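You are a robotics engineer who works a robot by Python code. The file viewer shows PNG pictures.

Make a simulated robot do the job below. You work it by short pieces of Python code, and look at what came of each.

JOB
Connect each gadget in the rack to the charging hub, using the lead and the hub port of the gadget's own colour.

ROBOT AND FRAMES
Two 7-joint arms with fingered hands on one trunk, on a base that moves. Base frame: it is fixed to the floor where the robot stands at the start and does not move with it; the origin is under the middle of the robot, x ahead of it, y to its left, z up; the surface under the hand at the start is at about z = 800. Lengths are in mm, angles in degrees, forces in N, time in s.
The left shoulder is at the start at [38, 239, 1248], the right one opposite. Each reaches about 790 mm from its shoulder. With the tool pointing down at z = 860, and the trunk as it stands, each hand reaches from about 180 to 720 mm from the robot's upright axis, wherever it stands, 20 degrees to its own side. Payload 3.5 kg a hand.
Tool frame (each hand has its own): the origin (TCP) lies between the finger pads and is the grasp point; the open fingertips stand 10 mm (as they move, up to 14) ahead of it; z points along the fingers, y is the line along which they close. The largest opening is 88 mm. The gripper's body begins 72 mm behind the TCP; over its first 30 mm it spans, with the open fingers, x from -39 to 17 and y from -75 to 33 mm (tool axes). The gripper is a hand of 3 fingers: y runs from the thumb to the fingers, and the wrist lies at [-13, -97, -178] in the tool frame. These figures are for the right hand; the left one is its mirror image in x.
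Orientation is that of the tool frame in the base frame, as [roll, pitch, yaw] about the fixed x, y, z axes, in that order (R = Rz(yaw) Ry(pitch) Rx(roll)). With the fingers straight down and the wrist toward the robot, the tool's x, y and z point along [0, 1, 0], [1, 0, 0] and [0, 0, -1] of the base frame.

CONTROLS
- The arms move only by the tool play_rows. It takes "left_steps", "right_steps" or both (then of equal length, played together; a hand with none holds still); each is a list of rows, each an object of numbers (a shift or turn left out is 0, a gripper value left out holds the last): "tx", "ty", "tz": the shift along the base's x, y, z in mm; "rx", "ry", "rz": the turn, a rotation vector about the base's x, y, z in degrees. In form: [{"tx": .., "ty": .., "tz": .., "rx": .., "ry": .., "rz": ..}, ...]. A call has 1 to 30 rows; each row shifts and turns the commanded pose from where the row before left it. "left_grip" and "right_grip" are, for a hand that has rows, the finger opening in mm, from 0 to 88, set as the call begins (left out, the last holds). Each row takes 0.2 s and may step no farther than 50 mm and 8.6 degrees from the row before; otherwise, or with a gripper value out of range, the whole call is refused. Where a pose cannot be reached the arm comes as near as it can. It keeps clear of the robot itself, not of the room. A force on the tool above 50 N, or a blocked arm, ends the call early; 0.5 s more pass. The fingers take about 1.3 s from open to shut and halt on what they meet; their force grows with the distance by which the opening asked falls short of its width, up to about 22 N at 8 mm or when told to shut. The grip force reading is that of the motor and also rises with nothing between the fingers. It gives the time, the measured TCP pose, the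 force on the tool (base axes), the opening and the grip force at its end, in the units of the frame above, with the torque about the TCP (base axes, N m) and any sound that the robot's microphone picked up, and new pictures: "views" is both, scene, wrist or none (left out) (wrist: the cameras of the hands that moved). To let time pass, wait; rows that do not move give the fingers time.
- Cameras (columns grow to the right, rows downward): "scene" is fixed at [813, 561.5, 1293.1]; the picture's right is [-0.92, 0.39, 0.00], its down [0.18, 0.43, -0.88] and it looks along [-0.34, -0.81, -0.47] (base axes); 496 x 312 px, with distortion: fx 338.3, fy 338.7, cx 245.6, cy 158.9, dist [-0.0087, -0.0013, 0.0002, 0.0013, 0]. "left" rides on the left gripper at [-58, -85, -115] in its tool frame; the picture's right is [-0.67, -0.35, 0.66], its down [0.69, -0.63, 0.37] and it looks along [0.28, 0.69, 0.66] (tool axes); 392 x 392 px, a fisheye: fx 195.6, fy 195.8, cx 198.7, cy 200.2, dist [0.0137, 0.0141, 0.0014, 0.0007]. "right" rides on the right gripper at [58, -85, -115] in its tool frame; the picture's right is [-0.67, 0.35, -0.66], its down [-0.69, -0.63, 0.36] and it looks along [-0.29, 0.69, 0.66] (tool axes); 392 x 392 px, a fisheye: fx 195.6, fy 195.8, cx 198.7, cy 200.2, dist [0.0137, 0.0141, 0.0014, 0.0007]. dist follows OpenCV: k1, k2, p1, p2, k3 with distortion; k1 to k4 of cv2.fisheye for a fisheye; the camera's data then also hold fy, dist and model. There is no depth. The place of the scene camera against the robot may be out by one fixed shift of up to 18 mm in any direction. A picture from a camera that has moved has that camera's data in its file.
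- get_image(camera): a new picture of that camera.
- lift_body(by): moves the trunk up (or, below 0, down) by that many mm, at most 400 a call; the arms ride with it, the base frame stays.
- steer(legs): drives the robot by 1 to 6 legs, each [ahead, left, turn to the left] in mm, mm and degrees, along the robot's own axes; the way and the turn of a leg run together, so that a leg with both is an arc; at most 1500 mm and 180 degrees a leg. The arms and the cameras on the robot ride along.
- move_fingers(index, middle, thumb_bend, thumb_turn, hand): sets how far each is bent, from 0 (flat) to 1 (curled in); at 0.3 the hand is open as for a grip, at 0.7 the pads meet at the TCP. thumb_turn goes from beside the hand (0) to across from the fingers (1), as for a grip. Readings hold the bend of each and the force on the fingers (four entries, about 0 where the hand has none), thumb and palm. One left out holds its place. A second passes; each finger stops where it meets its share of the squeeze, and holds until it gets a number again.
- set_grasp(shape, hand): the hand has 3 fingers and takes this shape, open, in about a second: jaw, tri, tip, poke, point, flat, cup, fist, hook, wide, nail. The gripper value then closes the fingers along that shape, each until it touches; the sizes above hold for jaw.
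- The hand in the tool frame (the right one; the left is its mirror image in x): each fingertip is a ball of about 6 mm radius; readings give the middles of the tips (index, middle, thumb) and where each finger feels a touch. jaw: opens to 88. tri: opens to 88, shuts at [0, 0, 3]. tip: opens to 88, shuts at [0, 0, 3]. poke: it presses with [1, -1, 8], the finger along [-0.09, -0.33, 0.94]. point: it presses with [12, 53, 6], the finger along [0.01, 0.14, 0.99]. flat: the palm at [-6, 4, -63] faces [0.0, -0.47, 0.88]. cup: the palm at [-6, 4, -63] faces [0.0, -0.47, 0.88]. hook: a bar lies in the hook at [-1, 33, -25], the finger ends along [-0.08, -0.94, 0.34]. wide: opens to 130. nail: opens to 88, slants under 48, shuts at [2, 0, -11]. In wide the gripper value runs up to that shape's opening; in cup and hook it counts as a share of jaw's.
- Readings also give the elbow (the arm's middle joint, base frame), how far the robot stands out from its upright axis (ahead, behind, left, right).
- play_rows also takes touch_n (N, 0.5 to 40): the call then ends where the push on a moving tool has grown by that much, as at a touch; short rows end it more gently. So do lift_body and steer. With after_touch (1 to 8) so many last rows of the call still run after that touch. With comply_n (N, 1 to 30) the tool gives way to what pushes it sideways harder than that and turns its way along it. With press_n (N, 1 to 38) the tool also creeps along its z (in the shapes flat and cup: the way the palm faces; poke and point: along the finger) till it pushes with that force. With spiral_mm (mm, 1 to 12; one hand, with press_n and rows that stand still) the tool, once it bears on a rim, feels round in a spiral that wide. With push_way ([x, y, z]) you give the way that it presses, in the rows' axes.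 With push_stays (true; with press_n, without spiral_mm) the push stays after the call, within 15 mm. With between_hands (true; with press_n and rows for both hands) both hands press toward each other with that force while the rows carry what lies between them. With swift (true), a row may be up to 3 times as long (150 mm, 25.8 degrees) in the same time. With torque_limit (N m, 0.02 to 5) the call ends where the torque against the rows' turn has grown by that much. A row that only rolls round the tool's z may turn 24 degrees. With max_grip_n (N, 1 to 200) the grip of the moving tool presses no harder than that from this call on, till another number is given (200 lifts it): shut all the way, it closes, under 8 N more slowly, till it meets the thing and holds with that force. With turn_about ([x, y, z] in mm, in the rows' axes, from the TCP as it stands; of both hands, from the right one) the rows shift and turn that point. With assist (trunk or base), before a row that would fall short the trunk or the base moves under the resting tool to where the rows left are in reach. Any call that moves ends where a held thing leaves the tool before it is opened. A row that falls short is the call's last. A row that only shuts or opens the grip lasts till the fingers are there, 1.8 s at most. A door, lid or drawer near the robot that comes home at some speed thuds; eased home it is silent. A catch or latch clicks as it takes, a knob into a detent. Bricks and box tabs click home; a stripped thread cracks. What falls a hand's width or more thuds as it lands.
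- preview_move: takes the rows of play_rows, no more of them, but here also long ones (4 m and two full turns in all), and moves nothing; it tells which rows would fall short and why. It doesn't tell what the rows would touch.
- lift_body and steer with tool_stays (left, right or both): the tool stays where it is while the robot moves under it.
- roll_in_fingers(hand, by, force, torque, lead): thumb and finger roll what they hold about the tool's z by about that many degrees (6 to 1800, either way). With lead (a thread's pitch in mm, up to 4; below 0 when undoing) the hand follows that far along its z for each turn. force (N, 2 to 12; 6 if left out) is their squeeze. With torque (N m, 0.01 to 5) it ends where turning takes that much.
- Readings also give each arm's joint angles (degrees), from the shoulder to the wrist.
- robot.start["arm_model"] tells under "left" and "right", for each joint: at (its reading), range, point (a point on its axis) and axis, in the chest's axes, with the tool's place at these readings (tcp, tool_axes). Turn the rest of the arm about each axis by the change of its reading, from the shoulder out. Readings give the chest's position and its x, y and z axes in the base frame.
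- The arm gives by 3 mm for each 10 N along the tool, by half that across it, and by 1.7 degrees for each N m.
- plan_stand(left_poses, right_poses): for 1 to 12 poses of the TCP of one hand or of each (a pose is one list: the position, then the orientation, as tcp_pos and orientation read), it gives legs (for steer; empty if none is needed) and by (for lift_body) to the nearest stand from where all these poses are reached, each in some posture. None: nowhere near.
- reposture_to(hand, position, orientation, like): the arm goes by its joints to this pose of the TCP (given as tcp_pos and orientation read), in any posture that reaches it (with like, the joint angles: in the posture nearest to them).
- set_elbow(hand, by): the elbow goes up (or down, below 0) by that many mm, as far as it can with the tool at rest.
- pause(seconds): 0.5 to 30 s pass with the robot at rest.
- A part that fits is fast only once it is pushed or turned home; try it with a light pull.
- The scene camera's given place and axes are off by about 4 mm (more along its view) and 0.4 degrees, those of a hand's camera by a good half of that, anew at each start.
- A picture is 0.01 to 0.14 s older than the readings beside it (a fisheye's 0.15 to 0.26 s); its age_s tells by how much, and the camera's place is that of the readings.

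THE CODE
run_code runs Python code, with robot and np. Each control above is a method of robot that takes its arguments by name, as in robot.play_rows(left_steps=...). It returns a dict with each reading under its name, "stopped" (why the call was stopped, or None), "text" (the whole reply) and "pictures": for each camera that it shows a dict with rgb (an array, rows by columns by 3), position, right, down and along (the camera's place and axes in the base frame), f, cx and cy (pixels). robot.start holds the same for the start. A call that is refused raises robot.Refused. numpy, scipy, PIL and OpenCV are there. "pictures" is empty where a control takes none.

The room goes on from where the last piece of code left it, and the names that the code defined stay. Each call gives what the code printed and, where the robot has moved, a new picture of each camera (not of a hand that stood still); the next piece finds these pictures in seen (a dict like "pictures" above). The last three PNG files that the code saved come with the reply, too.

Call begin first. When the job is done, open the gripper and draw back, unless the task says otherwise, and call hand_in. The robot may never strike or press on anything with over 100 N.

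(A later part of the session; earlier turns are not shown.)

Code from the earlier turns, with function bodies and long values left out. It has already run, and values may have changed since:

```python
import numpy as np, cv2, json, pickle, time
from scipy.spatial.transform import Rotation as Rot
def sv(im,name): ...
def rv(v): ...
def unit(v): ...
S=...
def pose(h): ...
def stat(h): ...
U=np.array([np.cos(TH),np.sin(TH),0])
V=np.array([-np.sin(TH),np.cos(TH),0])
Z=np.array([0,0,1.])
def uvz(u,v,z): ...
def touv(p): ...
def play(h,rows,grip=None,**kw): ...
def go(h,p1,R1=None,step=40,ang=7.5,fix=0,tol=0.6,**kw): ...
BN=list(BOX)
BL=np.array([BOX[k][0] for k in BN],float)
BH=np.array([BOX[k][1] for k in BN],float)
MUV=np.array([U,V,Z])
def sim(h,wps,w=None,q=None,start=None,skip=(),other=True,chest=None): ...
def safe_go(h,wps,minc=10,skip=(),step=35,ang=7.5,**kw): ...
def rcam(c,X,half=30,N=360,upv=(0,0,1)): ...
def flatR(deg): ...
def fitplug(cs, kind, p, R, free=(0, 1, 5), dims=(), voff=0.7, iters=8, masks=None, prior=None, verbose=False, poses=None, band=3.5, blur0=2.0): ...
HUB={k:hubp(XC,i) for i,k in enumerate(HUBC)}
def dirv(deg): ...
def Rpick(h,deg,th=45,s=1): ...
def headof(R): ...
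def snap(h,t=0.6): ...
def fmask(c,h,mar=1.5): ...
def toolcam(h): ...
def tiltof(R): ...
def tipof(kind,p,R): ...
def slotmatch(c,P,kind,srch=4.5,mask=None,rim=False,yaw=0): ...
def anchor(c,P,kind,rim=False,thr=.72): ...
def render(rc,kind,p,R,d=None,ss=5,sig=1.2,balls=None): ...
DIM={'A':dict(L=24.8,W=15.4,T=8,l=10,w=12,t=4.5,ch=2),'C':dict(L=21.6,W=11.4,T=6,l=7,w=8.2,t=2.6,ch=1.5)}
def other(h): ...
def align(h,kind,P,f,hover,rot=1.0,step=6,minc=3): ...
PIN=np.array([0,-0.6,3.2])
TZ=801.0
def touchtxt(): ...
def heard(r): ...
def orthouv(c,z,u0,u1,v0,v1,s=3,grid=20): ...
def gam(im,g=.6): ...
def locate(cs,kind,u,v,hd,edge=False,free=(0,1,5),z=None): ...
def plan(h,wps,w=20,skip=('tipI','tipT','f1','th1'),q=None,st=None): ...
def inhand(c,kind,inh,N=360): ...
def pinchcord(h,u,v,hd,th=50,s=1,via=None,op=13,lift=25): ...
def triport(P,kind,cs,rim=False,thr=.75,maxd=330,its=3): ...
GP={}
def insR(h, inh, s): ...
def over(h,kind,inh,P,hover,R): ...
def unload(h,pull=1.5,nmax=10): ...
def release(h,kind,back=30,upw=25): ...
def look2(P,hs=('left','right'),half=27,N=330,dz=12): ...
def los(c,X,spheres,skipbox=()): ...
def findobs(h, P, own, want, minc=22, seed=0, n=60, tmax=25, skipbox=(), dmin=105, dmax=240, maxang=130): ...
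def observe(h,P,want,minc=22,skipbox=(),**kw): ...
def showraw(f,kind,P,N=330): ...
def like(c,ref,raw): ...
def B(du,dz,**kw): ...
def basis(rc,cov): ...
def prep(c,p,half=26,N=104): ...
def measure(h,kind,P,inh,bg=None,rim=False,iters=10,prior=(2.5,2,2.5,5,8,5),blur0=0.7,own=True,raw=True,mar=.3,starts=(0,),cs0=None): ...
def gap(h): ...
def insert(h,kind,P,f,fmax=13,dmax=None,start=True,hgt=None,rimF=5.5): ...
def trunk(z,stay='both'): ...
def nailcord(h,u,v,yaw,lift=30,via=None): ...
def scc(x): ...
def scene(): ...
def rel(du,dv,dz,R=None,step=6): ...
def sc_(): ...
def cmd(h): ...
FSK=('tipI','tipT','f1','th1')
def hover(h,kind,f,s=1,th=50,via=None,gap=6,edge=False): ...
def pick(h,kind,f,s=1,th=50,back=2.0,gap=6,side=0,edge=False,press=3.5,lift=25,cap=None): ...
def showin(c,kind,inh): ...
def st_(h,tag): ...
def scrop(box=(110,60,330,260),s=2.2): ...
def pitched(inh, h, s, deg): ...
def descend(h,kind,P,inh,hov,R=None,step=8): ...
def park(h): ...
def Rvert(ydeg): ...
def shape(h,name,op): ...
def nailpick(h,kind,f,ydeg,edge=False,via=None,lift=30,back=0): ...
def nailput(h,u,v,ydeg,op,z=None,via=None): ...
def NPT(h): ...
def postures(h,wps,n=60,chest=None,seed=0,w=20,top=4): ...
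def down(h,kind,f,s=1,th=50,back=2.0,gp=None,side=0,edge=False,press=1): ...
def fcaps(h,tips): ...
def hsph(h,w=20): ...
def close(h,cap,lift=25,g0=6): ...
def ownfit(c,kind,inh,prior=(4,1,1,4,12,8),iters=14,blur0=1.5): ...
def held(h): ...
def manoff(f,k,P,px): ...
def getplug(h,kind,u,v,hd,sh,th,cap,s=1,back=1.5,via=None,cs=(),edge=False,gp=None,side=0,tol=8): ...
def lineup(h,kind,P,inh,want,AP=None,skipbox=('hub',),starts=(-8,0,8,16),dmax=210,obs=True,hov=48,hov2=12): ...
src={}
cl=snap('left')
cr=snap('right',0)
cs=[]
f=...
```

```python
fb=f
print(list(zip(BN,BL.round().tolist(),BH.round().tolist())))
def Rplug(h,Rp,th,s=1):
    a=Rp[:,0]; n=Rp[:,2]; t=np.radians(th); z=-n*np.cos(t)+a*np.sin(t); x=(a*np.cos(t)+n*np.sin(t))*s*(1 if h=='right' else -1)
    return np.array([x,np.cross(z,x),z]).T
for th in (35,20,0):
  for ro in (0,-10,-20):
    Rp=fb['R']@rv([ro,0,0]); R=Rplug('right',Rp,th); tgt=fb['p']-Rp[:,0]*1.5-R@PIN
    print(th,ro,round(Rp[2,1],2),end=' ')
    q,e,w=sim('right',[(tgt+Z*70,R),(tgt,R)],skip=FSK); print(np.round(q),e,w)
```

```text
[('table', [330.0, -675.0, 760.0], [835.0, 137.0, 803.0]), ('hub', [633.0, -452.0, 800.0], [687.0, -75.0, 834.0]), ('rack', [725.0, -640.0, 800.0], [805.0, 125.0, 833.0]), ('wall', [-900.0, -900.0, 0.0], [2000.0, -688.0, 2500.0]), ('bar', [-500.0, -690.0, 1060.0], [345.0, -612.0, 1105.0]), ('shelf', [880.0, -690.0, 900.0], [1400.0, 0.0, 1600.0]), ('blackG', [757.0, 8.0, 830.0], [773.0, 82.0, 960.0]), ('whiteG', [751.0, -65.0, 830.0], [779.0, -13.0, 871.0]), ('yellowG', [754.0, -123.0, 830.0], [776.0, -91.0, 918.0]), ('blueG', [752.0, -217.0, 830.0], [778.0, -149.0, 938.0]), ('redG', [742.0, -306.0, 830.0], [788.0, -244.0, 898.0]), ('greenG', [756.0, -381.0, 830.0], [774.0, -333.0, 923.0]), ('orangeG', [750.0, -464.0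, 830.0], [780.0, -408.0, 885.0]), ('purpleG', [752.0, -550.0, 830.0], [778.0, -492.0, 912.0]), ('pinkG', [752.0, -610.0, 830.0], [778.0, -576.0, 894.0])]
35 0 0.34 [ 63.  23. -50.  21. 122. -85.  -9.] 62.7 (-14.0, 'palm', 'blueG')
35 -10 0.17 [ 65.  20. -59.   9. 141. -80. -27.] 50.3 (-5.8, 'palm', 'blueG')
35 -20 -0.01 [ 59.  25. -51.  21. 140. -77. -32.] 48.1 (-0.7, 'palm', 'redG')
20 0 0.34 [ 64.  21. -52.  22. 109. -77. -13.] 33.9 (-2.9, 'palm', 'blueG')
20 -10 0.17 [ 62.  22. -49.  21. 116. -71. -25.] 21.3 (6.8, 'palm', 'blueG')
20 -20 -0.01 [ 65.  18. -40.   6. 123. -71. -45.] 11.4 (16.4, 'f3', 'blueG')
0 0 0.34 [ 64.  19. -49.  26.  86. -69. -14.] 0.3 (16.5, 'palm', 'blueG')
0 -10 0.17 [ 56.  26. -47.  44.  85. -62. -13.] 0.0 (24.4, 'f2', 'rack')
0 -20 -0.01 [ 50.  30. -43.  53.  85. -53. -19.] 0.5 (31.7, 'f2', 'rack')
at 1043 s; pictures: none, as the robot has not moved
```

```python
h='right'
Rp=fb['R']@rv([-10,0,0]); R=Rplug(h,Rp,0); tgt=fb['p']-Rp[:,0]*0.5-R@PIN
play(h,[{'tx':0}]*2,grip=25)
p,R0=cmd(h)
ok=safe_go(h,[(p+Z*25,R0),(tgt+Z*75,R),(tgt-R[:,2]*28,R)],minc=10,skip=FSK,step=20); print(ok)
c1=snap('right'); c2=snap('left',0)
cs2=[anchor(c,HUB['blue'],'A') for c in (c1,c2)]; print([x[1] for x in cs2])
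g=fitplug([cs2[0][0],cs2[1][0]]+cs[1:],'A',fb['p'],fb['R'],free=range(6),iters=10,prior=[8,8,8,30,30,30],voff=.4,masks=[fmask(c1,'right'),None,None])
print(touv(g['p']).round(1),headof(g['R']).round(1),g['sc'],'own shift',touv(cs2[0][0]['position']-c1['position']).round(1), 'tp err',touv(c1['tp2']-(tgt-R[:,2]*28)).round(1))
sv(gam(g['im']),'a.png')
```

```text
True
[(0.7, 0.96), (1.2, 0.95)]
[ 683.1 -179.3  838.7] 136.7 [26.4 29.7 25.8] own shift [-0.1  0.7 -0.1] tp err [ 0.3 -0.8 -0.1]
at 1048 s; pictures: scene, right, a.png
```

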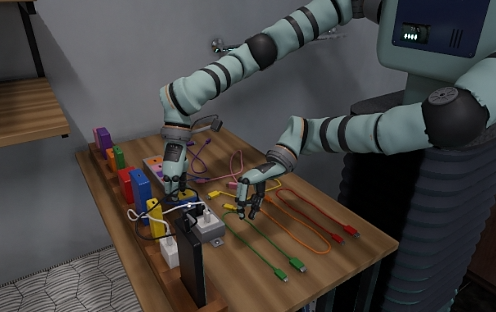

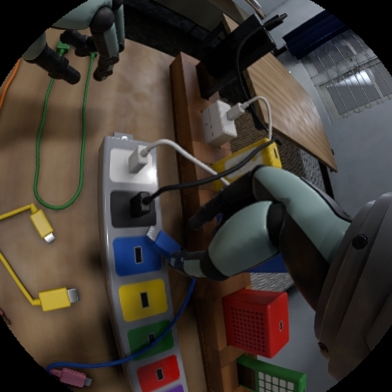

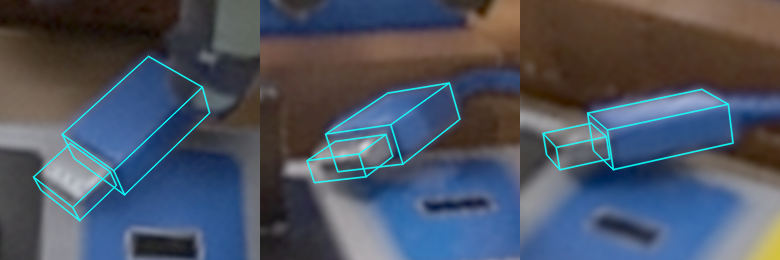

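```python
tgt=g['p']-Rp[:,0]*0.5-R@PIN
r=go(h,tgt-R[:,2]*8,R,step=6); r=go(h,tgt,R,step=2,touch_n=2.5); st_(h,'down')
print(touv(pose(h)[0]+R@PIN).round(1))
r=play(h,[{'tx':0}]*7,grip=0,max_grip_n=6); st_(h,'closed')
if 15<gap(h)<32:
    r=play(h,[{'tx':0}]*3,grip=0,max_grip_n=12); st_(h,'tight')
    r=play(h,[dict(tz=3)]*3+[dict(tz=8)]*3); st_(h,'lift')
sv(look2(pose(h)[0],dz=0,half=35,N=400),'a.png')
```

```text
down gap 37.2 ff 0.0 0.1 Fz 0.0 ballz [33.9, 40.9] 
[ 683.  -181.3  838.8]
  closed gap 27.0 ff 5.0 5.1 Fz 0.3 ballz [36.2, 40.1] 
  tight gap 24.6 ff 10.9 10.9 Fz 0.5 ballz [36.0, 41.6] 
  lift gap 24.6 ff 10.9 10.9 Fz -0.1 ballz [67.8, 73.2]
at 1055 s; pictures: scene, right, a.png
```

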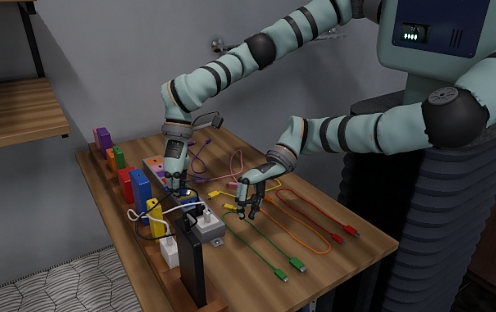

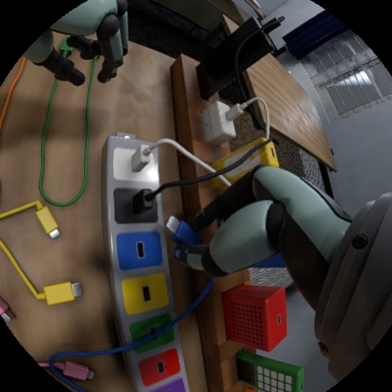

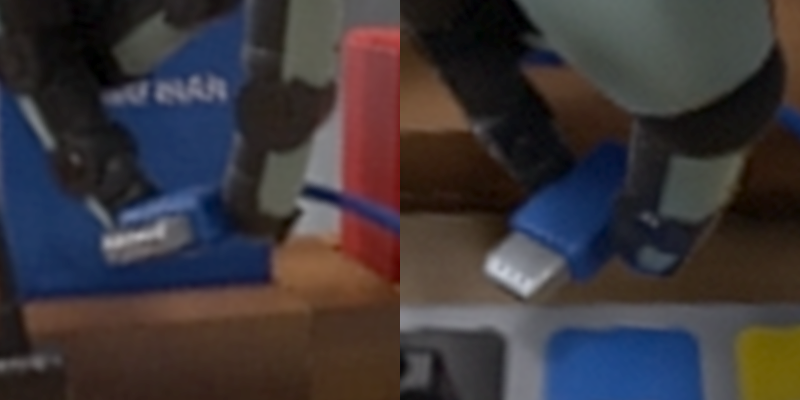

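```python
p,R0=cmd(h); B=uvz(668,-246,832)
R1=Rpick(h,75,0); R2=Rpick(h,15,0); R3=Rpick(h,15,55)
wps=[(uvz(665,-215,900)-R1@PIN,R1),(B+Z*45-R2@PIN,R2),(B+Z*12-R2@PIN,R2)]
plan(h,wps+[(B+Z*7-R3@PIN,R3)])
ok=safe_go(h,wps,minc=3,skip=FSK,step=15,ang=5); print(ok,held(h))
c=snap(h); Rt=c['tR2']
inh=(PIN+np.array([0.5,0,0]),(R.T@fb['R']))
inh=ownfit(c,'A',inh,prior=(3,1,3,10,15,10))
print(inh[0],Rot.from_matrix(Rt@inh[1]@flatR(15).T).as_rotvec(degrees=True))
sv(showin(c,'A',inh),'a.png')
```

```text
[ 47  37 -45  82  49 -85  86] 0.0 (27.5, 'f3', 'blueG') el [ 337. -372. 1091.]
[  53   18  -33   53   45 -120  141] 0.0 (46.9, 'f2', 'redG') el [ 369. -271. 1083.]
[  54   16  -37   45   42 -110  139] 0.0 (33.2, 'f2', 'hub') el [ 370. -262. 1083.]
[ 24  22 -34  77 -13 -70 168] 0.1 (-0.3, 'wrist', 'o:cam') el [ 246. -328.  992.]
every row is in reach
True True
in-hand change [-0.5 -0.3  0.5] [ 1.3  0.8 -1. ] [8.]
[ 0.03 -0.26  2.78] [ 9.91  5.45 -1.01]
at 1062 s; pictures: scene, right, a.png
```

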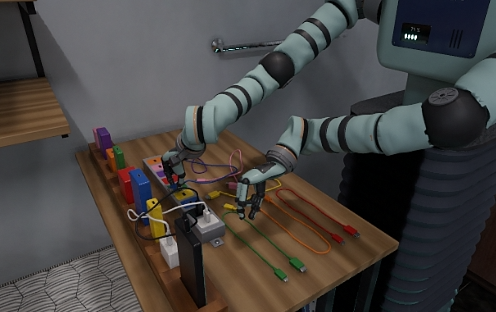

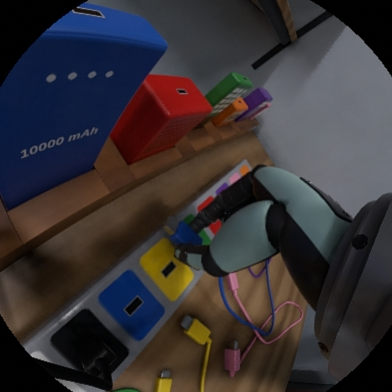

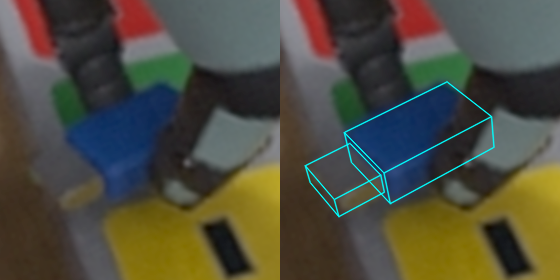

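```python
print(park('left'))
R3=Rpick(h,15,52)
plan(h,[(B+Z*7.5-R3@PIN,R3)])
r=go(h,B+Z*7.5-R2@PIN,R2,step=1.5,touch_n=2); st_(h,'low')
r=play(h,[{'tx':0}]*4,grip=0,max_grip_n=5); st_(h,'light')
for th in (13,26,39,52):
    Rk=Rpick(h,15,th); r=go(h,B+Z*7.5-Rk@PIN,Rk,ang=3,step=3); st_(h,'th%d'%th)
    if r['stopped'] or not held(h): break
c=snap(h)
inh2=(inh[0],c['tR2'].T@flatR(15)@rv([0,-14,0]))
inh2=ownfit(c,'A',inh2,prior=(3,1,3,10,15,10))
print(inh2[0],np.degrees(np.arctan2(inh2[1][2,0],inh2[1][0,0])))
sv(showin(c,'A',inh2),'a.png')
```

```text
True
[ 26  25 -37  77  -6 -74 168] 0.2 (14.4, 'f2', 'hub') el [ 256. -335. 1001.]
every row is in reach
  low gap 24.1 ff 11.6 11.7 Fz 0.1 ballz [38.1, 37.1] 
  light gap 25.5 ff 4.9 4.9 Fz 0.2 ballz [38.0, 37.0] 
  th13 gap 25.1 ff 4.8 4.8 Fz 0.2 ballz [38.3, 37.8] 
  th26 gap 25.1 ff 4.8 4.9 Fz 1.2 ballz [37.7, 37.1] 
  th39 gap 24.6 ff 4.9 4.8 Fz 1.1 ballz [38.6, 38.0] 
  th52 gap 20.9 ff 3.5 3.4 Fz 0.7 ballz [38.5, 37.9] 
in-hand change [-0.4 -0.1 -1.6] [-1.5  3.5 -1.5] [16.5]
[-1.24 -0.1   3.8 ] 41.41414301013159
at 1075 s; pictures: scene, right, left, a.png
```

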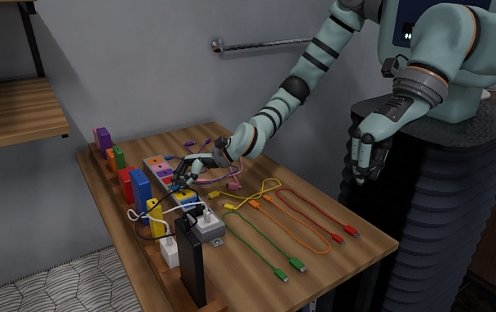

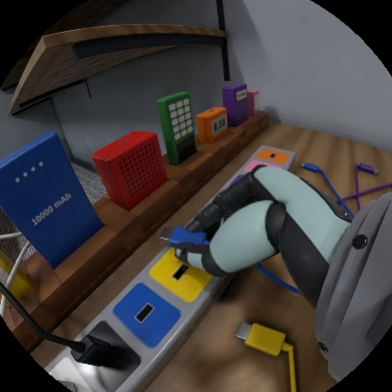

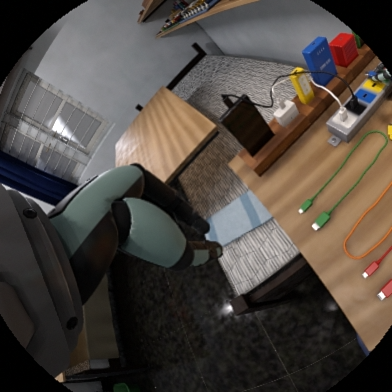

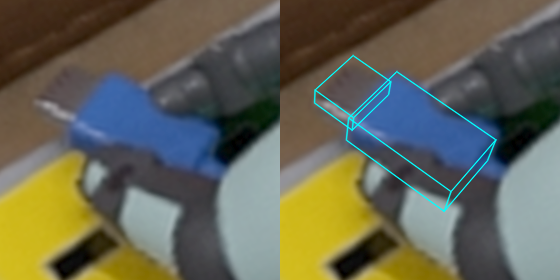

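```python
play(h,[{'tx':0}]*5,grip=26); st_(h,'open')
p,R0=cmd(h); go(h,p+Z*22-dirv(15)*12,step=6)
c1=snap(h)
sv(gam(rcam(c1,B+Z*4,40,480)['rgb']),'a.png')
a1,i=anchor(c1,HUB['blue'],'A'); print(i)
g=locate([a1],'A',668,-246,15,z=836); sv(gam(g['im']),'p.png')
```

```text
open gap 38.2 ff 0.1 0.0 Fz -0.1 ballz [38.1, 38.3] 
(1.4, 0.98)
plug [ 667.8 -248.   836. ] head 38.1 sd [0.8 1.1 2.6] sc [20.9] off 0.1 step 0.15
at 1082 s; pictures: scene, right, a.png, p.png
```

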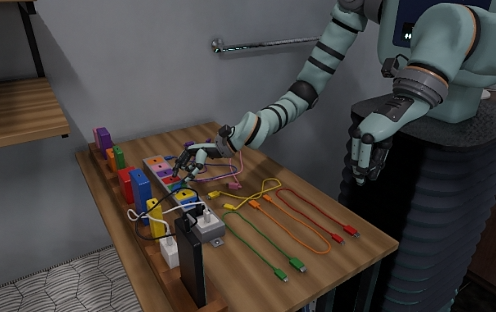

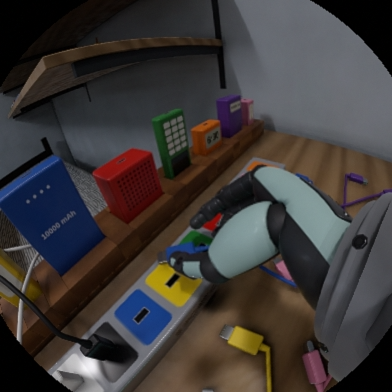

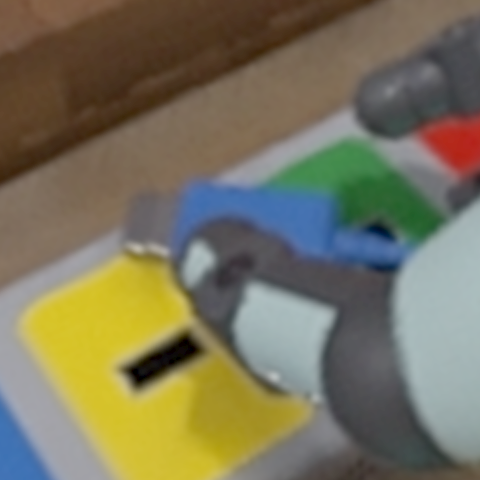

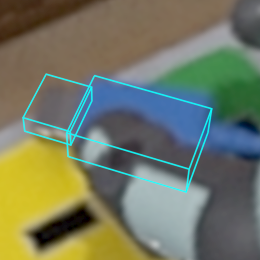

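```python
code='''
def getplug(h,kind,u,v,hd,sh='nail',th=45,cap=20,s=1,back=1.5,via=None,cs=(),edge=False,gp=None,side=0,tol=8,zs=801,AN=None):
    global TZ
    TZ=zs
    try:
        W=DIM[kind]['T' if edge else 'W']; shape(h,sh,W+(15 if sh=='nail' else 10)); NP=NPT(h)
        R=Rpick(h,hd,th,s); b=uvz(u,v,zs+4); a=dirv(hd); off=(NP-PIN)
        assert safe_go(h,(via or [])+[(b+Z*75-a*15+R[:,1]*22-R@off,R)],minc=8); c1=snap(h)
        assert safe_go(h,[(b+Z*45-a*22+R[:,1]*(34 if sh=='nail' else 28)-R@off,R)],minc=3,skip=FSK,step=20); c2=snap(h)
        g=locate(list(cs)+[c1,c2],kind,u,v,hd,edge=edge); S.g=g; sv(gam(g['im']),'p.png')
        assert abs(g['hd']-hd)<tol*1.5 and np.linalg.norm((g['p']-b)[:2])<tol and g['step']<.4,'check the fit'
        return grab(h,kind,g,th,cap,s,back,edge,gp,side)
    finally: TZ=801
def grab(h,kind,g,th=45,cap=20,s=1,back=1.5,edge=False,gp=None,side=0):
    inh=down(h,kind,g,s=s,th=th,back=back,edge=edge,gp=gp,side=side); assert inh is not None
    assert close(h,cap,g0=6 if S.r[h+'_shape']=='nail' else 8),'not held'
    c=snap(h); tips=c['tips'][h]; inh=(inh[0]+[0,(tips[0][1]+tips[2][1])/2,0],inh[1])
    if s==1: inh=ownfit(c,kind,inh)
    print('theta',round(np.degrees(np.arctan2(inh[1][2,0],abs(inh[1][0,0]))),1),'inh',inh[0].round(1),'tips',tips[[0,2]].round(1).tolist())
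    sv(np.hstack([gam(cv2.resize(g['im'],(g['im'].shape[1]*280//260,280))),showin(c,kind,inh)]),'p.png')
    return inh
'''
open('lib31.py','w').write(code); exec(code)
print(TZ)
p,R0=cmd(h); go(h,p+Z*30-U*10)
inh=getplug(h,'A',668,-248,38,zs=832)
```

```text
801.0
plug [ 666.4 -248.4  836. ] head 43.3 sd [0.6 0.6 1. ] sc [22.7 26.9] off 0.4 step 0.29
  down gap 39.5 ff 0.0 0.0 Fz 2.0 ballz [4.5, 5.1] stopped in row 8 (right hand): the force on the tool changed by as muc
  closed gap 26.0 ff 5.0 3.9 Fz 2.9 ballz [3.6, 5.1] 
  tight gap 26.0 ff 7.1 7.2 Fz 0.2 ballz [28.4, 29.9] 
in-hand change [ 0.6 -0.6  0.3] [-3.3 -6.9  1.7] [18.4]
theta 38.2 inh [ 2.4  0.4 -8.3] tips [[1.9, 12.8, -10.4], [1.8, -13.2, -12.5]]
at 1102 s; pictures: scene, right, p.png
```

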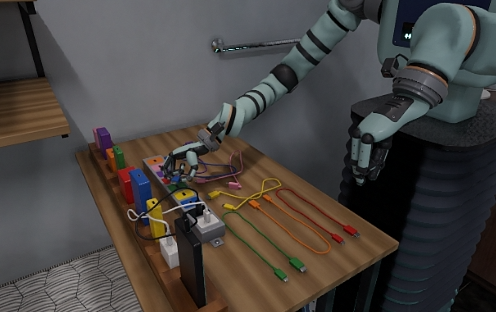

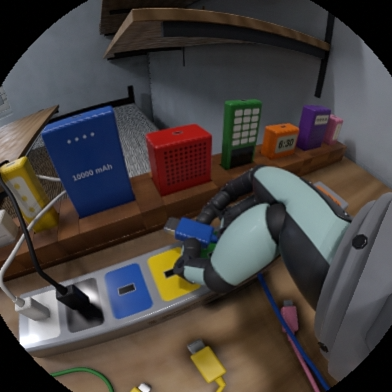

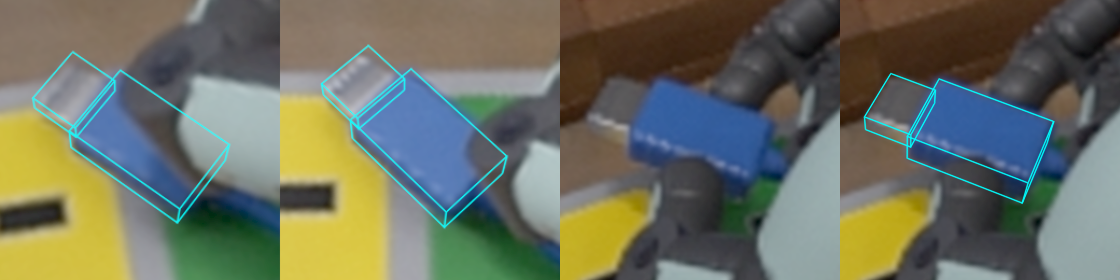

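```python
P=HUB['blue']; Ri=insR(h,inh,1); p,R0=cmd(h)
print(Rot.from_matrix(Ri@R0.T).as_rotvec(degrees=True))
Rm_=rv(Rot.from_matrix(Ri@R0.T).as_rotvec(degrees=True)*.5)@R0
wps=[(uvz(640,-260,915),R0),(uvz(635,-250,930),Rm_),(over(h,'A',inh,P+V*-20-U*10,60,Ri),Ri),(over(h,'A',inh,P,48,Ri),Ri)]
plan(h,wps+[(over(h,'A',inh,P,-10,Ri),Ri)])
ok=safe_go(h,wps,minc=8,step=15,ang=5); print(ok,held(h)); st_(h,'over')
c=snap(h); inh=ownfit(c,'A',inh); sv(showin(c,'A',inh),'a.png')
```

```text
[-98.96 -58.89  93.54]
[ 20  40 -26  99  23 -60 122] 0.0 (51.7, 'f2', 'hub') el [ 222. -415. 1029.]
[ 29  59 -49  99  -7 -27  85] 0.0 (87.7, 'fore1.00', 'bar') el [ 243. -472. 1108.]
[ 56  59 -80  88 -35  -2  50] 0.5 (88.1, 'fore1.00', 'bar') el [ 321. -448. 1172.]
[ 57  55 -82  84 -35  -3  50] 0.0 (77.7, 'f2', 'hub') el [ 334. -430. 1161.]
[ 45  46 -68  73 -44   5  42] 0.1 (19.7, 'f2', 'hub') el [ 315. -408. 1098.]
every row is in reach
True True
  over gap 24.9 ff 6.8 6.8 Fz 1.5 ballz [103.0, 102.6] 
in-hand change [-0.1 -0.5  0.3] [ 1.8  0.4 -1.3] [15.4]
at 1112 s; pictures: scene, right, a.png
```

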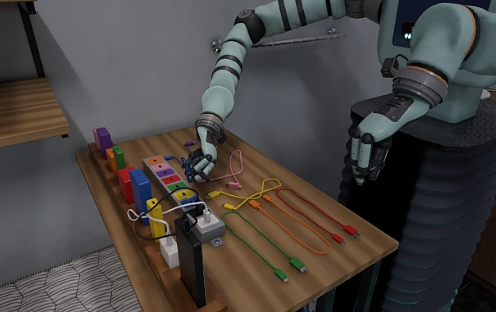

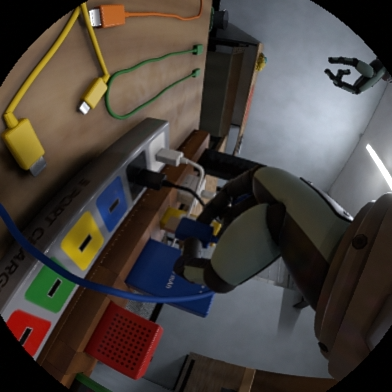

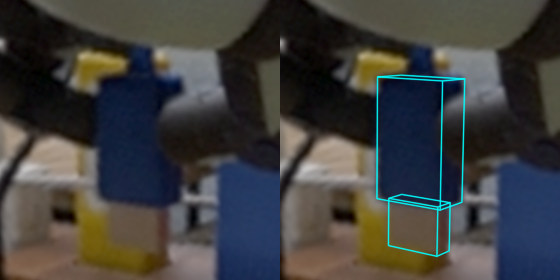

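```python
want=unit(np.array(cl['position'])-P); print(touv(want), np.linalg.norm(np.array(cl['position'])-P))
want=unit(-U*.75+V*.55+Z*.4)
f=lineup(h,'A',P,inh,want,starts=(-6,0,6))
```

```text
[-0.86  0.28  0.42] 200.4642624740812
view left True of 60 D 196 dir [-0.82  0.31  0.49] tcp [589. -39. 847.] (32.7, 'tipT', 'table')
starts [(-6, 0.95), (0, 0.79), (6, 0.72)]
tip-port [-0.6 -1.6 12.1] tilt [-2.7  3.3 -5.3] anch [(0.9, 0.97), (0.4, 0.86)] sd [0.2 0.3 0.4 1.8 0.9 0.8] sc [19.9 18.7] centre-ball [ 2.   1.2 -2.3]
tip-port [-0.6  0.8  5.2] tilt [ 0.9  1.  -1.4] anch [(0.9, 0.97), (0.9, 0.73)] sd [0.2 0.3 0.4 1.8 1.1 0.8] sc [13.6 26.4] centre-ball [ 1.5  1.7 -2.2]
at 1120 s; pictures: scene, right, left, m.png
```

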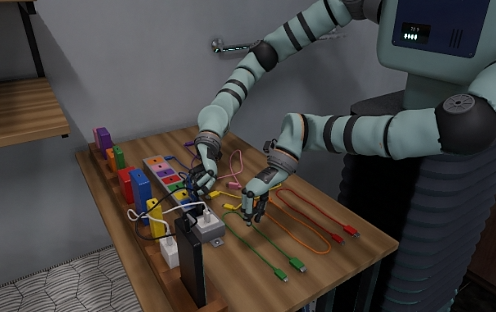

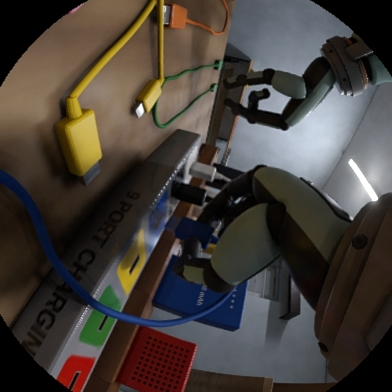

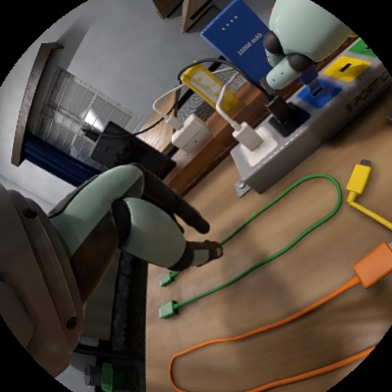

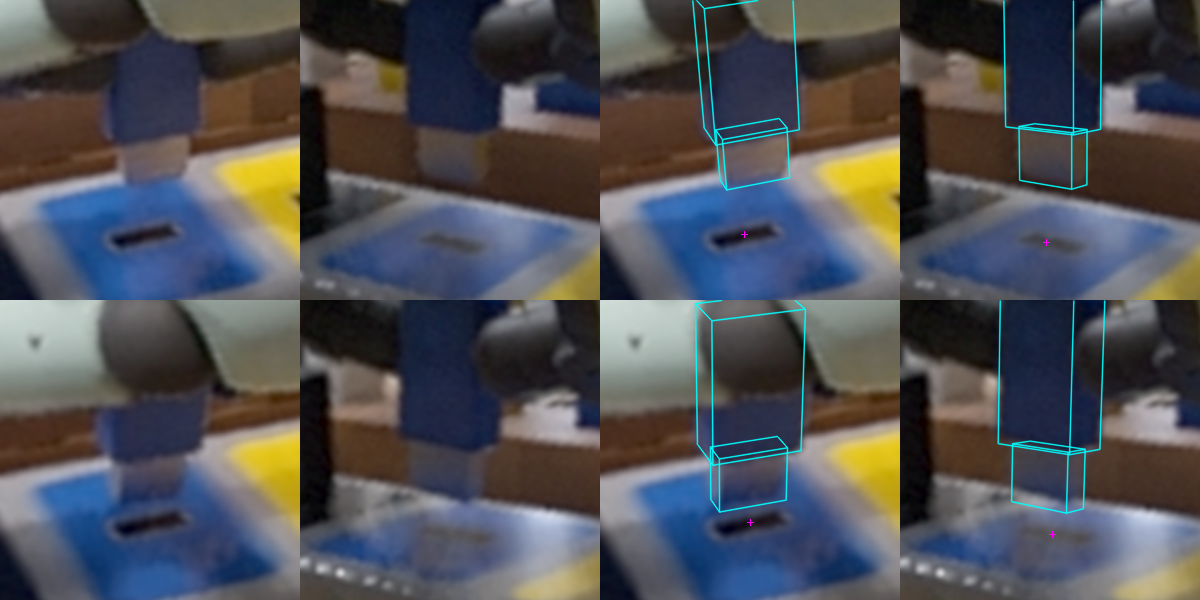

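```python
ok=insert(h,'A',P,f,fmax=13,ku=0); print(ok)
sv(look2(P),'a.png')
```

```text
1.5:-0(-1,1)g7,w26 0.5:-0(-1,1)g7,w26 -0.5:0(-0,1)g7,w24 -1.5:0(-0,1)g7,w24 -2.5:2(-1,0)g7,w24 -3.5:2(0,1)g7,w24 -4.5:2(-1,1)g16,w24 -5.5:3(-1,1)g17,w24 -6.5:5(0,2)g17,w25 -7.5:6(0,1)g18,w26 -8.5:8(0,1)g18,w26 -9.5:10(1,-0)g18,w26 -10.5:8(1,1)g17,w26 -11.5:11(1,-1)g17,w26 -12.5:12(2,-0)g17,w26 -13.5:8(-1,-1)g16,w24 heard: snap -14.5:9(1,-1)g16,w24
True
at 1135 s; pictures: scene, right, a.png
```

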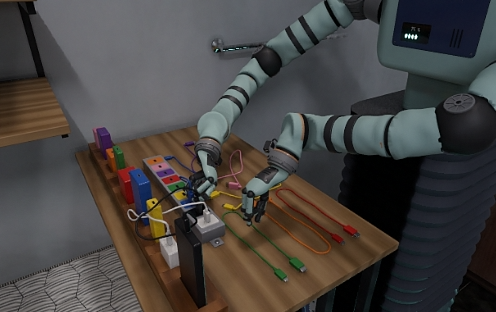

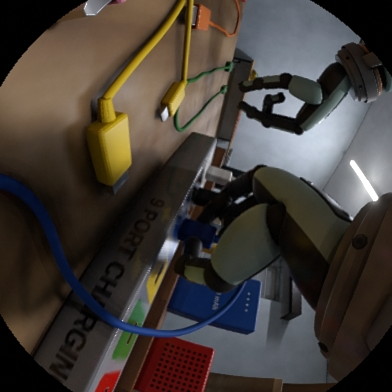

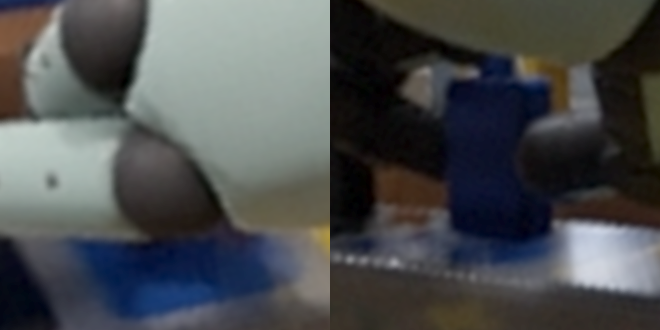

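```python
unload(h,pull=2); release(h,'A')
sv(look2(P),'a.png')
p,R0=cmd(h); print(safe_go(h,[(p-U*50+Z*60,R0)],minc=10))
print(park('left'))
Rq=Rpick(h,25,45); Rh=rv(Rot.from_matrix(Rq@R0.T).as_rotvec(degrees=True)*.5)@R0
wps=[(uvz(580,-330,960),Rh),(uvz(570,-470,920),Rq)]
plan(h,wps)
```

```text
unload 5.8 5.1 3.2 2.1 -0.5 -2.8
True
True
[  1  55 -18 109 -17 -20  77] 0.0 (68.9, 'fore1.00', 'bar') el [ 128. -479. 1065.]
[ -1  42   3 101  28 -56 110] 0.0 (85.2, 'fore1.00', 'bar') el [ 120. -443. 1025.]
every row is in reach
at 1148 s; pictures: scene, right, left, a.png
```

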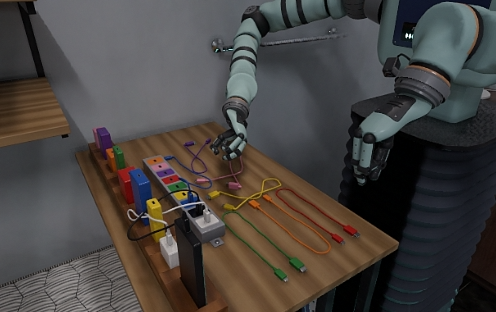

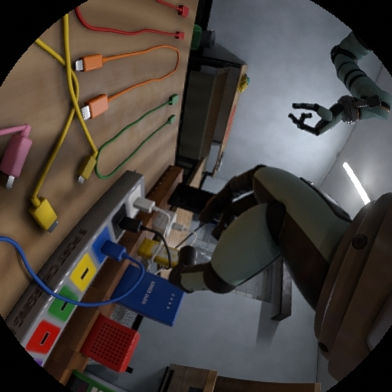

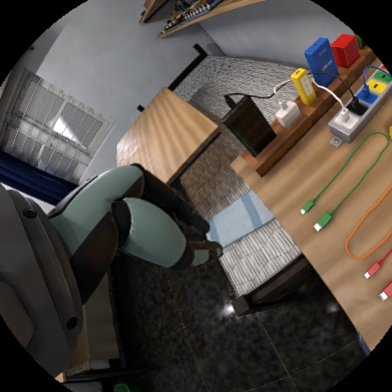

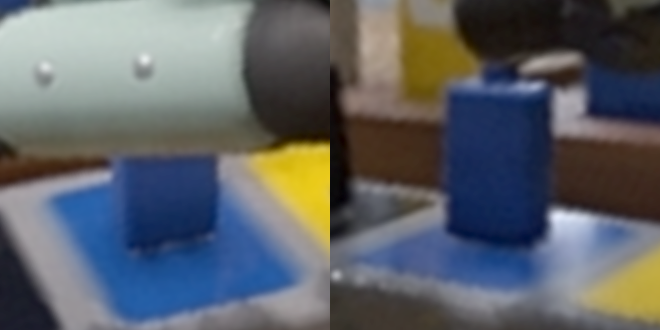

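```python
print(safe_go(h,wps,minc=15)); c0=snap(h)
sv(gam(orthouv(c0,804,420,700,-620,-280,s=3)),'a.png')
```

```text
True
at 1153 s; pictures: scene, right, a.png
```

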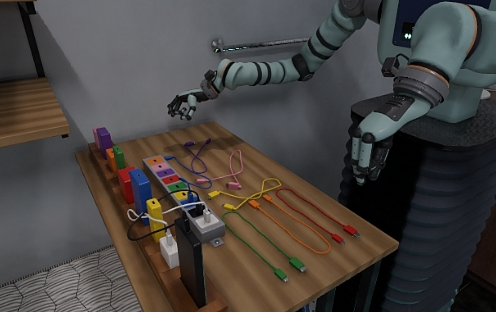

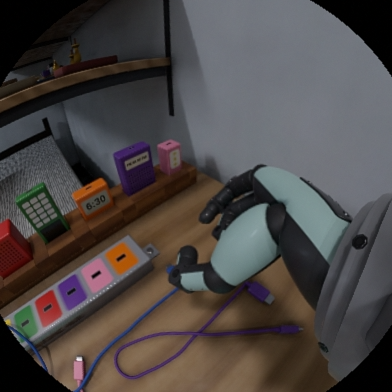

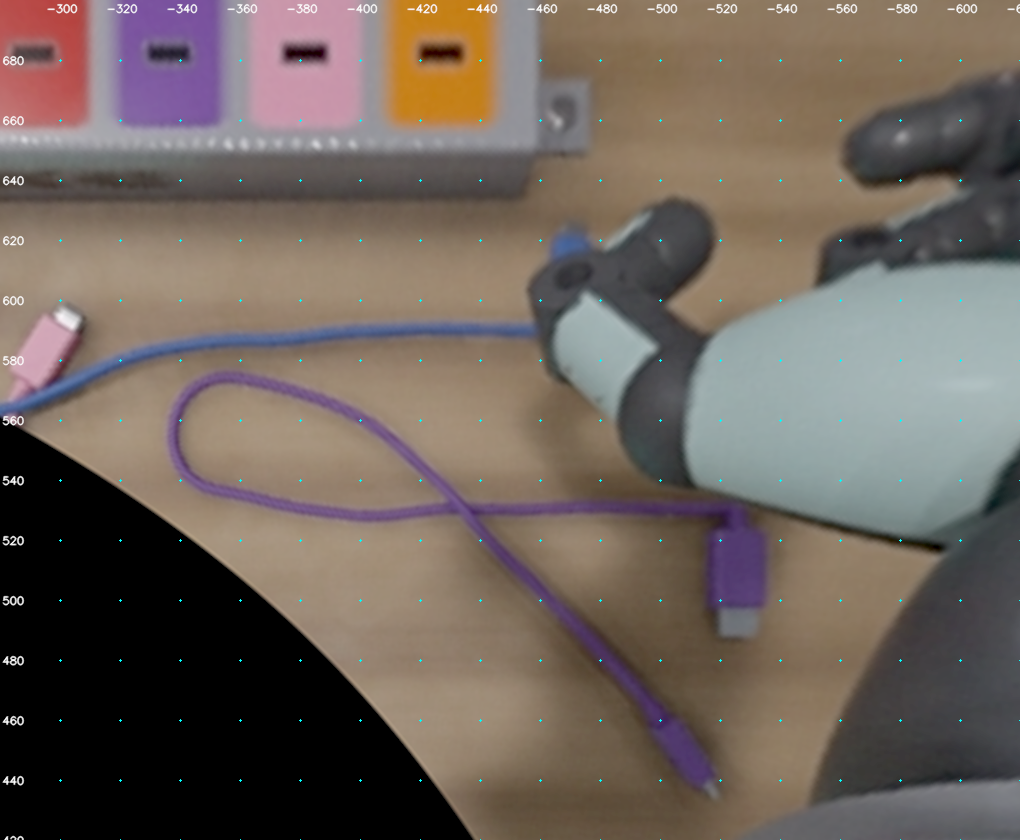

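```python
Rq=Rpick(h,10,45)
print(safe_go(h,[(uvz(585,-515,885),Rq)],minc=15)); c0=snap(h)
sv(gam(orthouv(c0,804,560,660,-530,-400,s=6,grid=10)),'a.png')
```

```text
True
at 1155 s; pictures: scene, right, a.png
```

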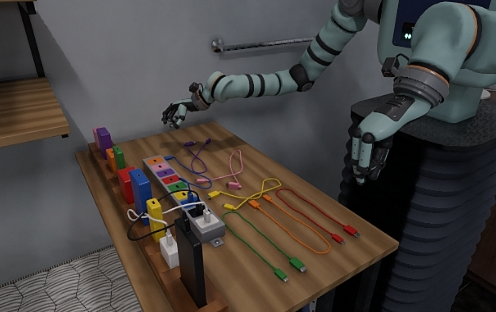

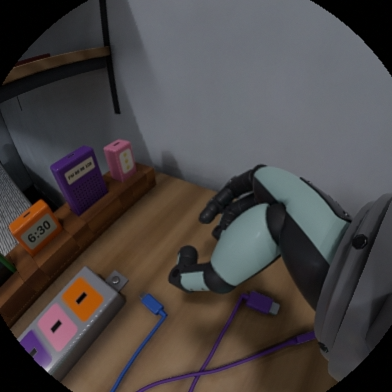

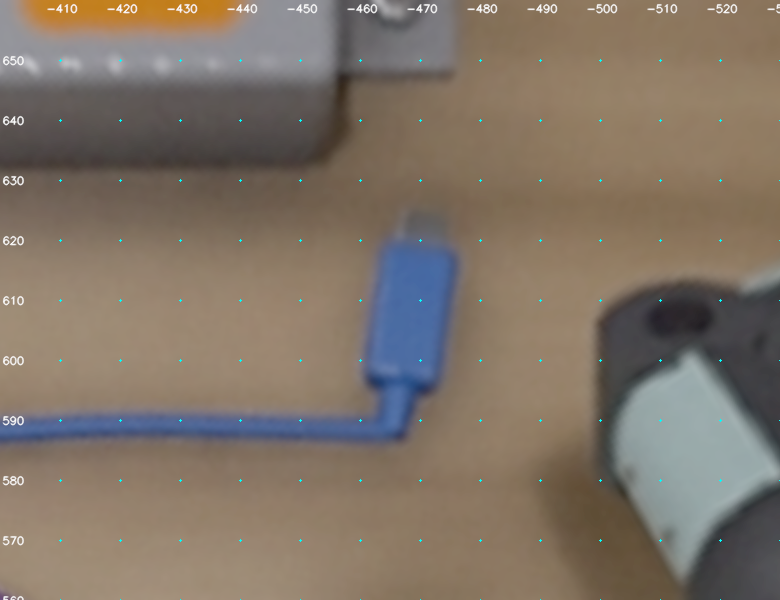

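```python
inh=getplug(h,'C',607,-468,-8,cs=[c0],back=1.0)
```

```text
plug [ 606.7 -467.7  804. ] head -8.6 sd [0.5 0.4 0.5] sc [11.4  8.6 11.1] off 0.2 step 0.03
  down gap 34.0 ff 0.2 1.0 Fz 0.9 ballz [6.2, 6.6] stopped in row 9 (right hand): the force on the tool changed by as muc
  closed gap 21.5 ff 7.2 6.1 Fz 3.4 ballz [5.5, 5.5] 
  tight gap 21.3 ff 7.7 7.7 Fz 0.0 ballz [30.6, 31.0] 
in-hand change [ 0.9 -1.   1. ] [-1.2 -5.3 -0.3] [12.2]
theta 39.7 inh [ 2.1 -1.7 -8.2] tips [[3.6, 7.9, -9.8], [1.7, -13.4, -12.3]]
at 1172 s; pictures: scene, right, p.png
```

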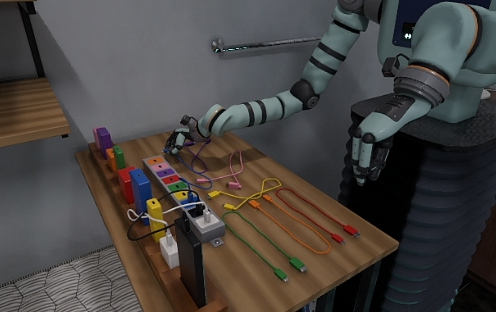

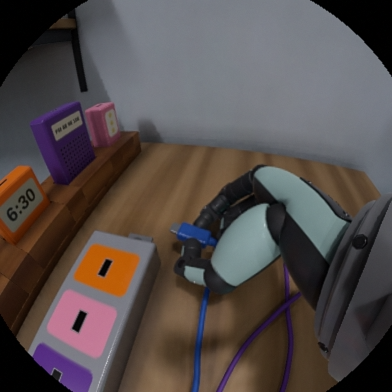

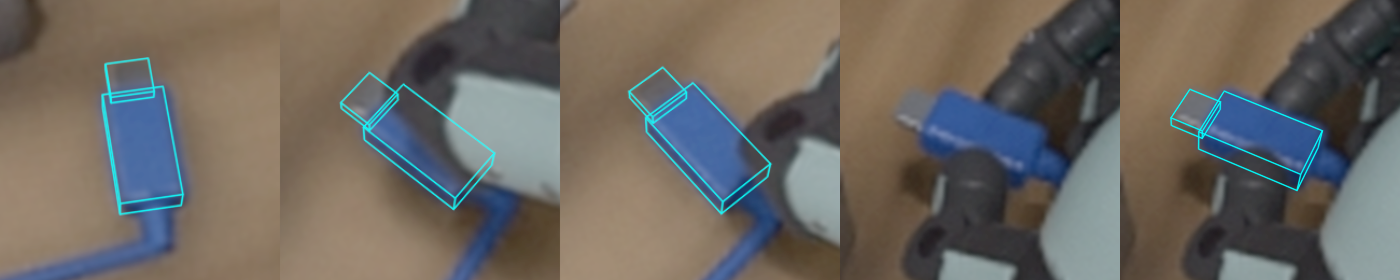

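```python
P=GP['blue']; print(touv(P), S.r['chest position'], [k for k in S.r if 'stand' in k or 'out' in k], S.r.get('robot stands out'))
Ri=insR(h,inh,1)
def half(Ra,Rb,t=.5): return rv(Rot.from_matrix(Rb@Ra.T).as_rotvec(degrees=True)*t)@Ra
Ra=Rpick(h,25,45); Rb=Rpick(h,60,45)
wps=[(uvz(600,-440,900),Ra),(uvz(610,-340,980),Rb),(uvz(630,-250,1060),half(Rb,Ri)),(uvz(680,-170,1080),Ri),(over(h,'C',inh,P,60,Ri),Ri)]
plan(h,wps+[(over(h,'C',inh,P,-10,Ri),Ri)])
print(list(S.r.keys()))
```

```text
[ 764.08 -185.72  937.12] [64.9, 11.2, 1247.0] ['stands out'] None
[  5  37  -1  95  22 -56 112] 0.0 (47.7, 'f2', 'table') el [ 150. -420. 1009.]
[ 14  59 -15 101  61 -44  84] 0.0 (70.0, 'fore1.00', 'bar') el [ 183. -490. 1096.]
[ 35  69 -35 109  60 -34  32] 0.5 (65.2, 'fore1.00', 'bar') el [ 246. -498. 1168.]
[ 65  64 -63  97  85 -31 -48] 0.5 (83.3, 'fore1.00', 'bar') el [ 332. -451. 1227.]
[ 63  44 -57  61 112 -35 -90] 0.1 (85.4, 'f2', 'blueG') el [ 374. -379. 1170.]
[  57   36  -52   51  116  -34 -105] 0.0 (15.6, 'f2', 'blueG') el [ 370. -351. 1128.]
every row is in reach
['stopped', 'text', 'time_s', 'left_tcp_pos', 'left_orientation', 'left_ft_force', 'left_mean force', 'left_wrist_torque', 'left_width', 'left_grasp_force', 'left_shape', 'left_bend', 'left_finger forces', 'left_fingertips', 'left_joint angles', 'left_elbow', 'right_tcp_pos', 'right_orientation', 'right_ft_force', 'right_mean force', 'right_wrist_torque', 'right_width', 'right_grasp_force', 'right_shape', 'right_bend', 'right_finger forces', 'right_fingertips', 'right_touch', 'right_joint angles', 'right_elbow', 'trunk travel left (down, up)', 'robot x, y, heading', 'stands out', 'chest position', 'chest axes', 'pictures']
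at 1172 s; pictures: scene
```

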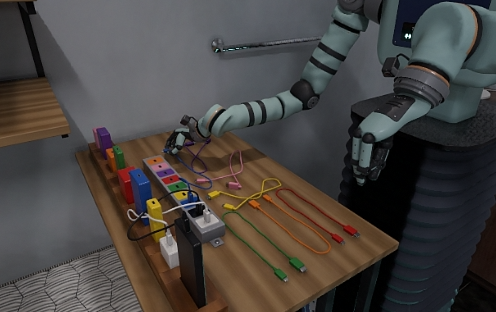

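```python
ok=safe_go(h,wps[:4],minc=10,step=18,ang=5); print(ok,held(h)); st_(h,'up')
c=snap(h); inh=ownfit(c,'C',inh); sv(showin(c,'C',inh),'a.png'); sv(scrop((90,60,330,280),3.5),'b.png')
```

```text
True True
  up gap 21.4 ff 8.1 8.1 Fz -0.6 ballz [282.9, 284.8] 
in-hand change [ 0.2 -0.4  0.6] [ 0.8 -6.2  0.3] [10.4]
at 1182 s; pictures: scene, right, a.png, b.png
```

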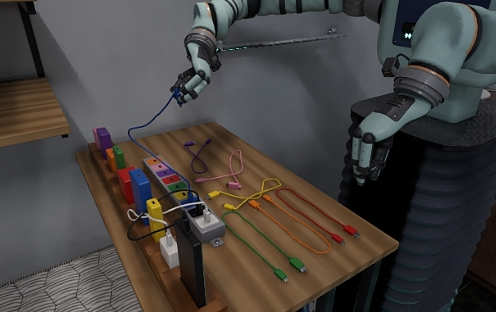

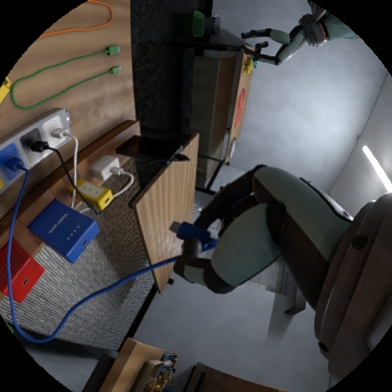

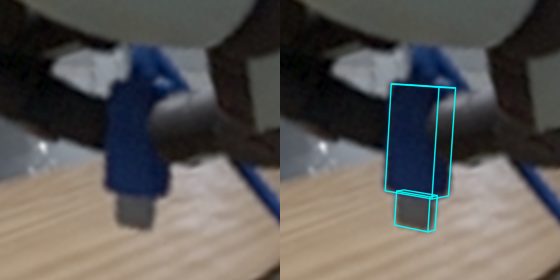

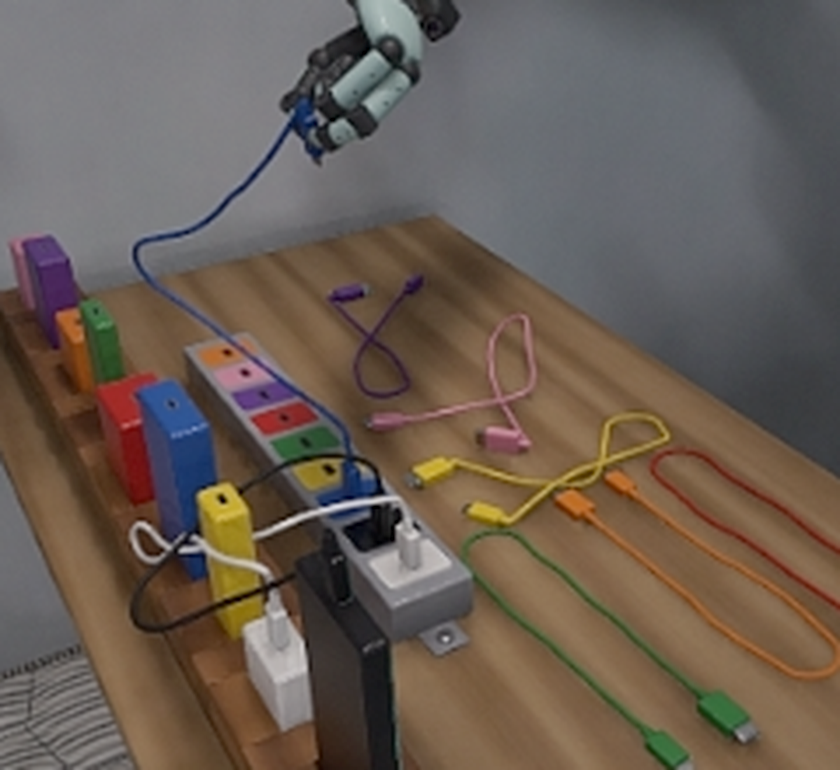

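```python
Ri=insR(h,inh,1)
wps=[(uvz(740,-110,1110),Ri),(uvz(770,-150,1060),Ri),(over(h,'C',inh,P,50,Ri),Ri)]
ok=safe_go(h,wps,minc=10,step=15,ang=4); print(ok,held(h)); st_(h,'up')
c=snap(h); inh=ownfit(c,'C',inh); sv(showin(c,'C',inh),'a.png'); sv(scrop((70,60,310,280),3.5),'b.png')
```

```text
True True
  up gap 21.4 ff 8.1 8.2 Fz 0.0 ballz [205.5, 207.3] 
in-hand change [0.  0.1 0.1] [ 0.  -0.8  0.3] [28.6]
at 1187 s; pictures: scene, right, a.png, b.png
```

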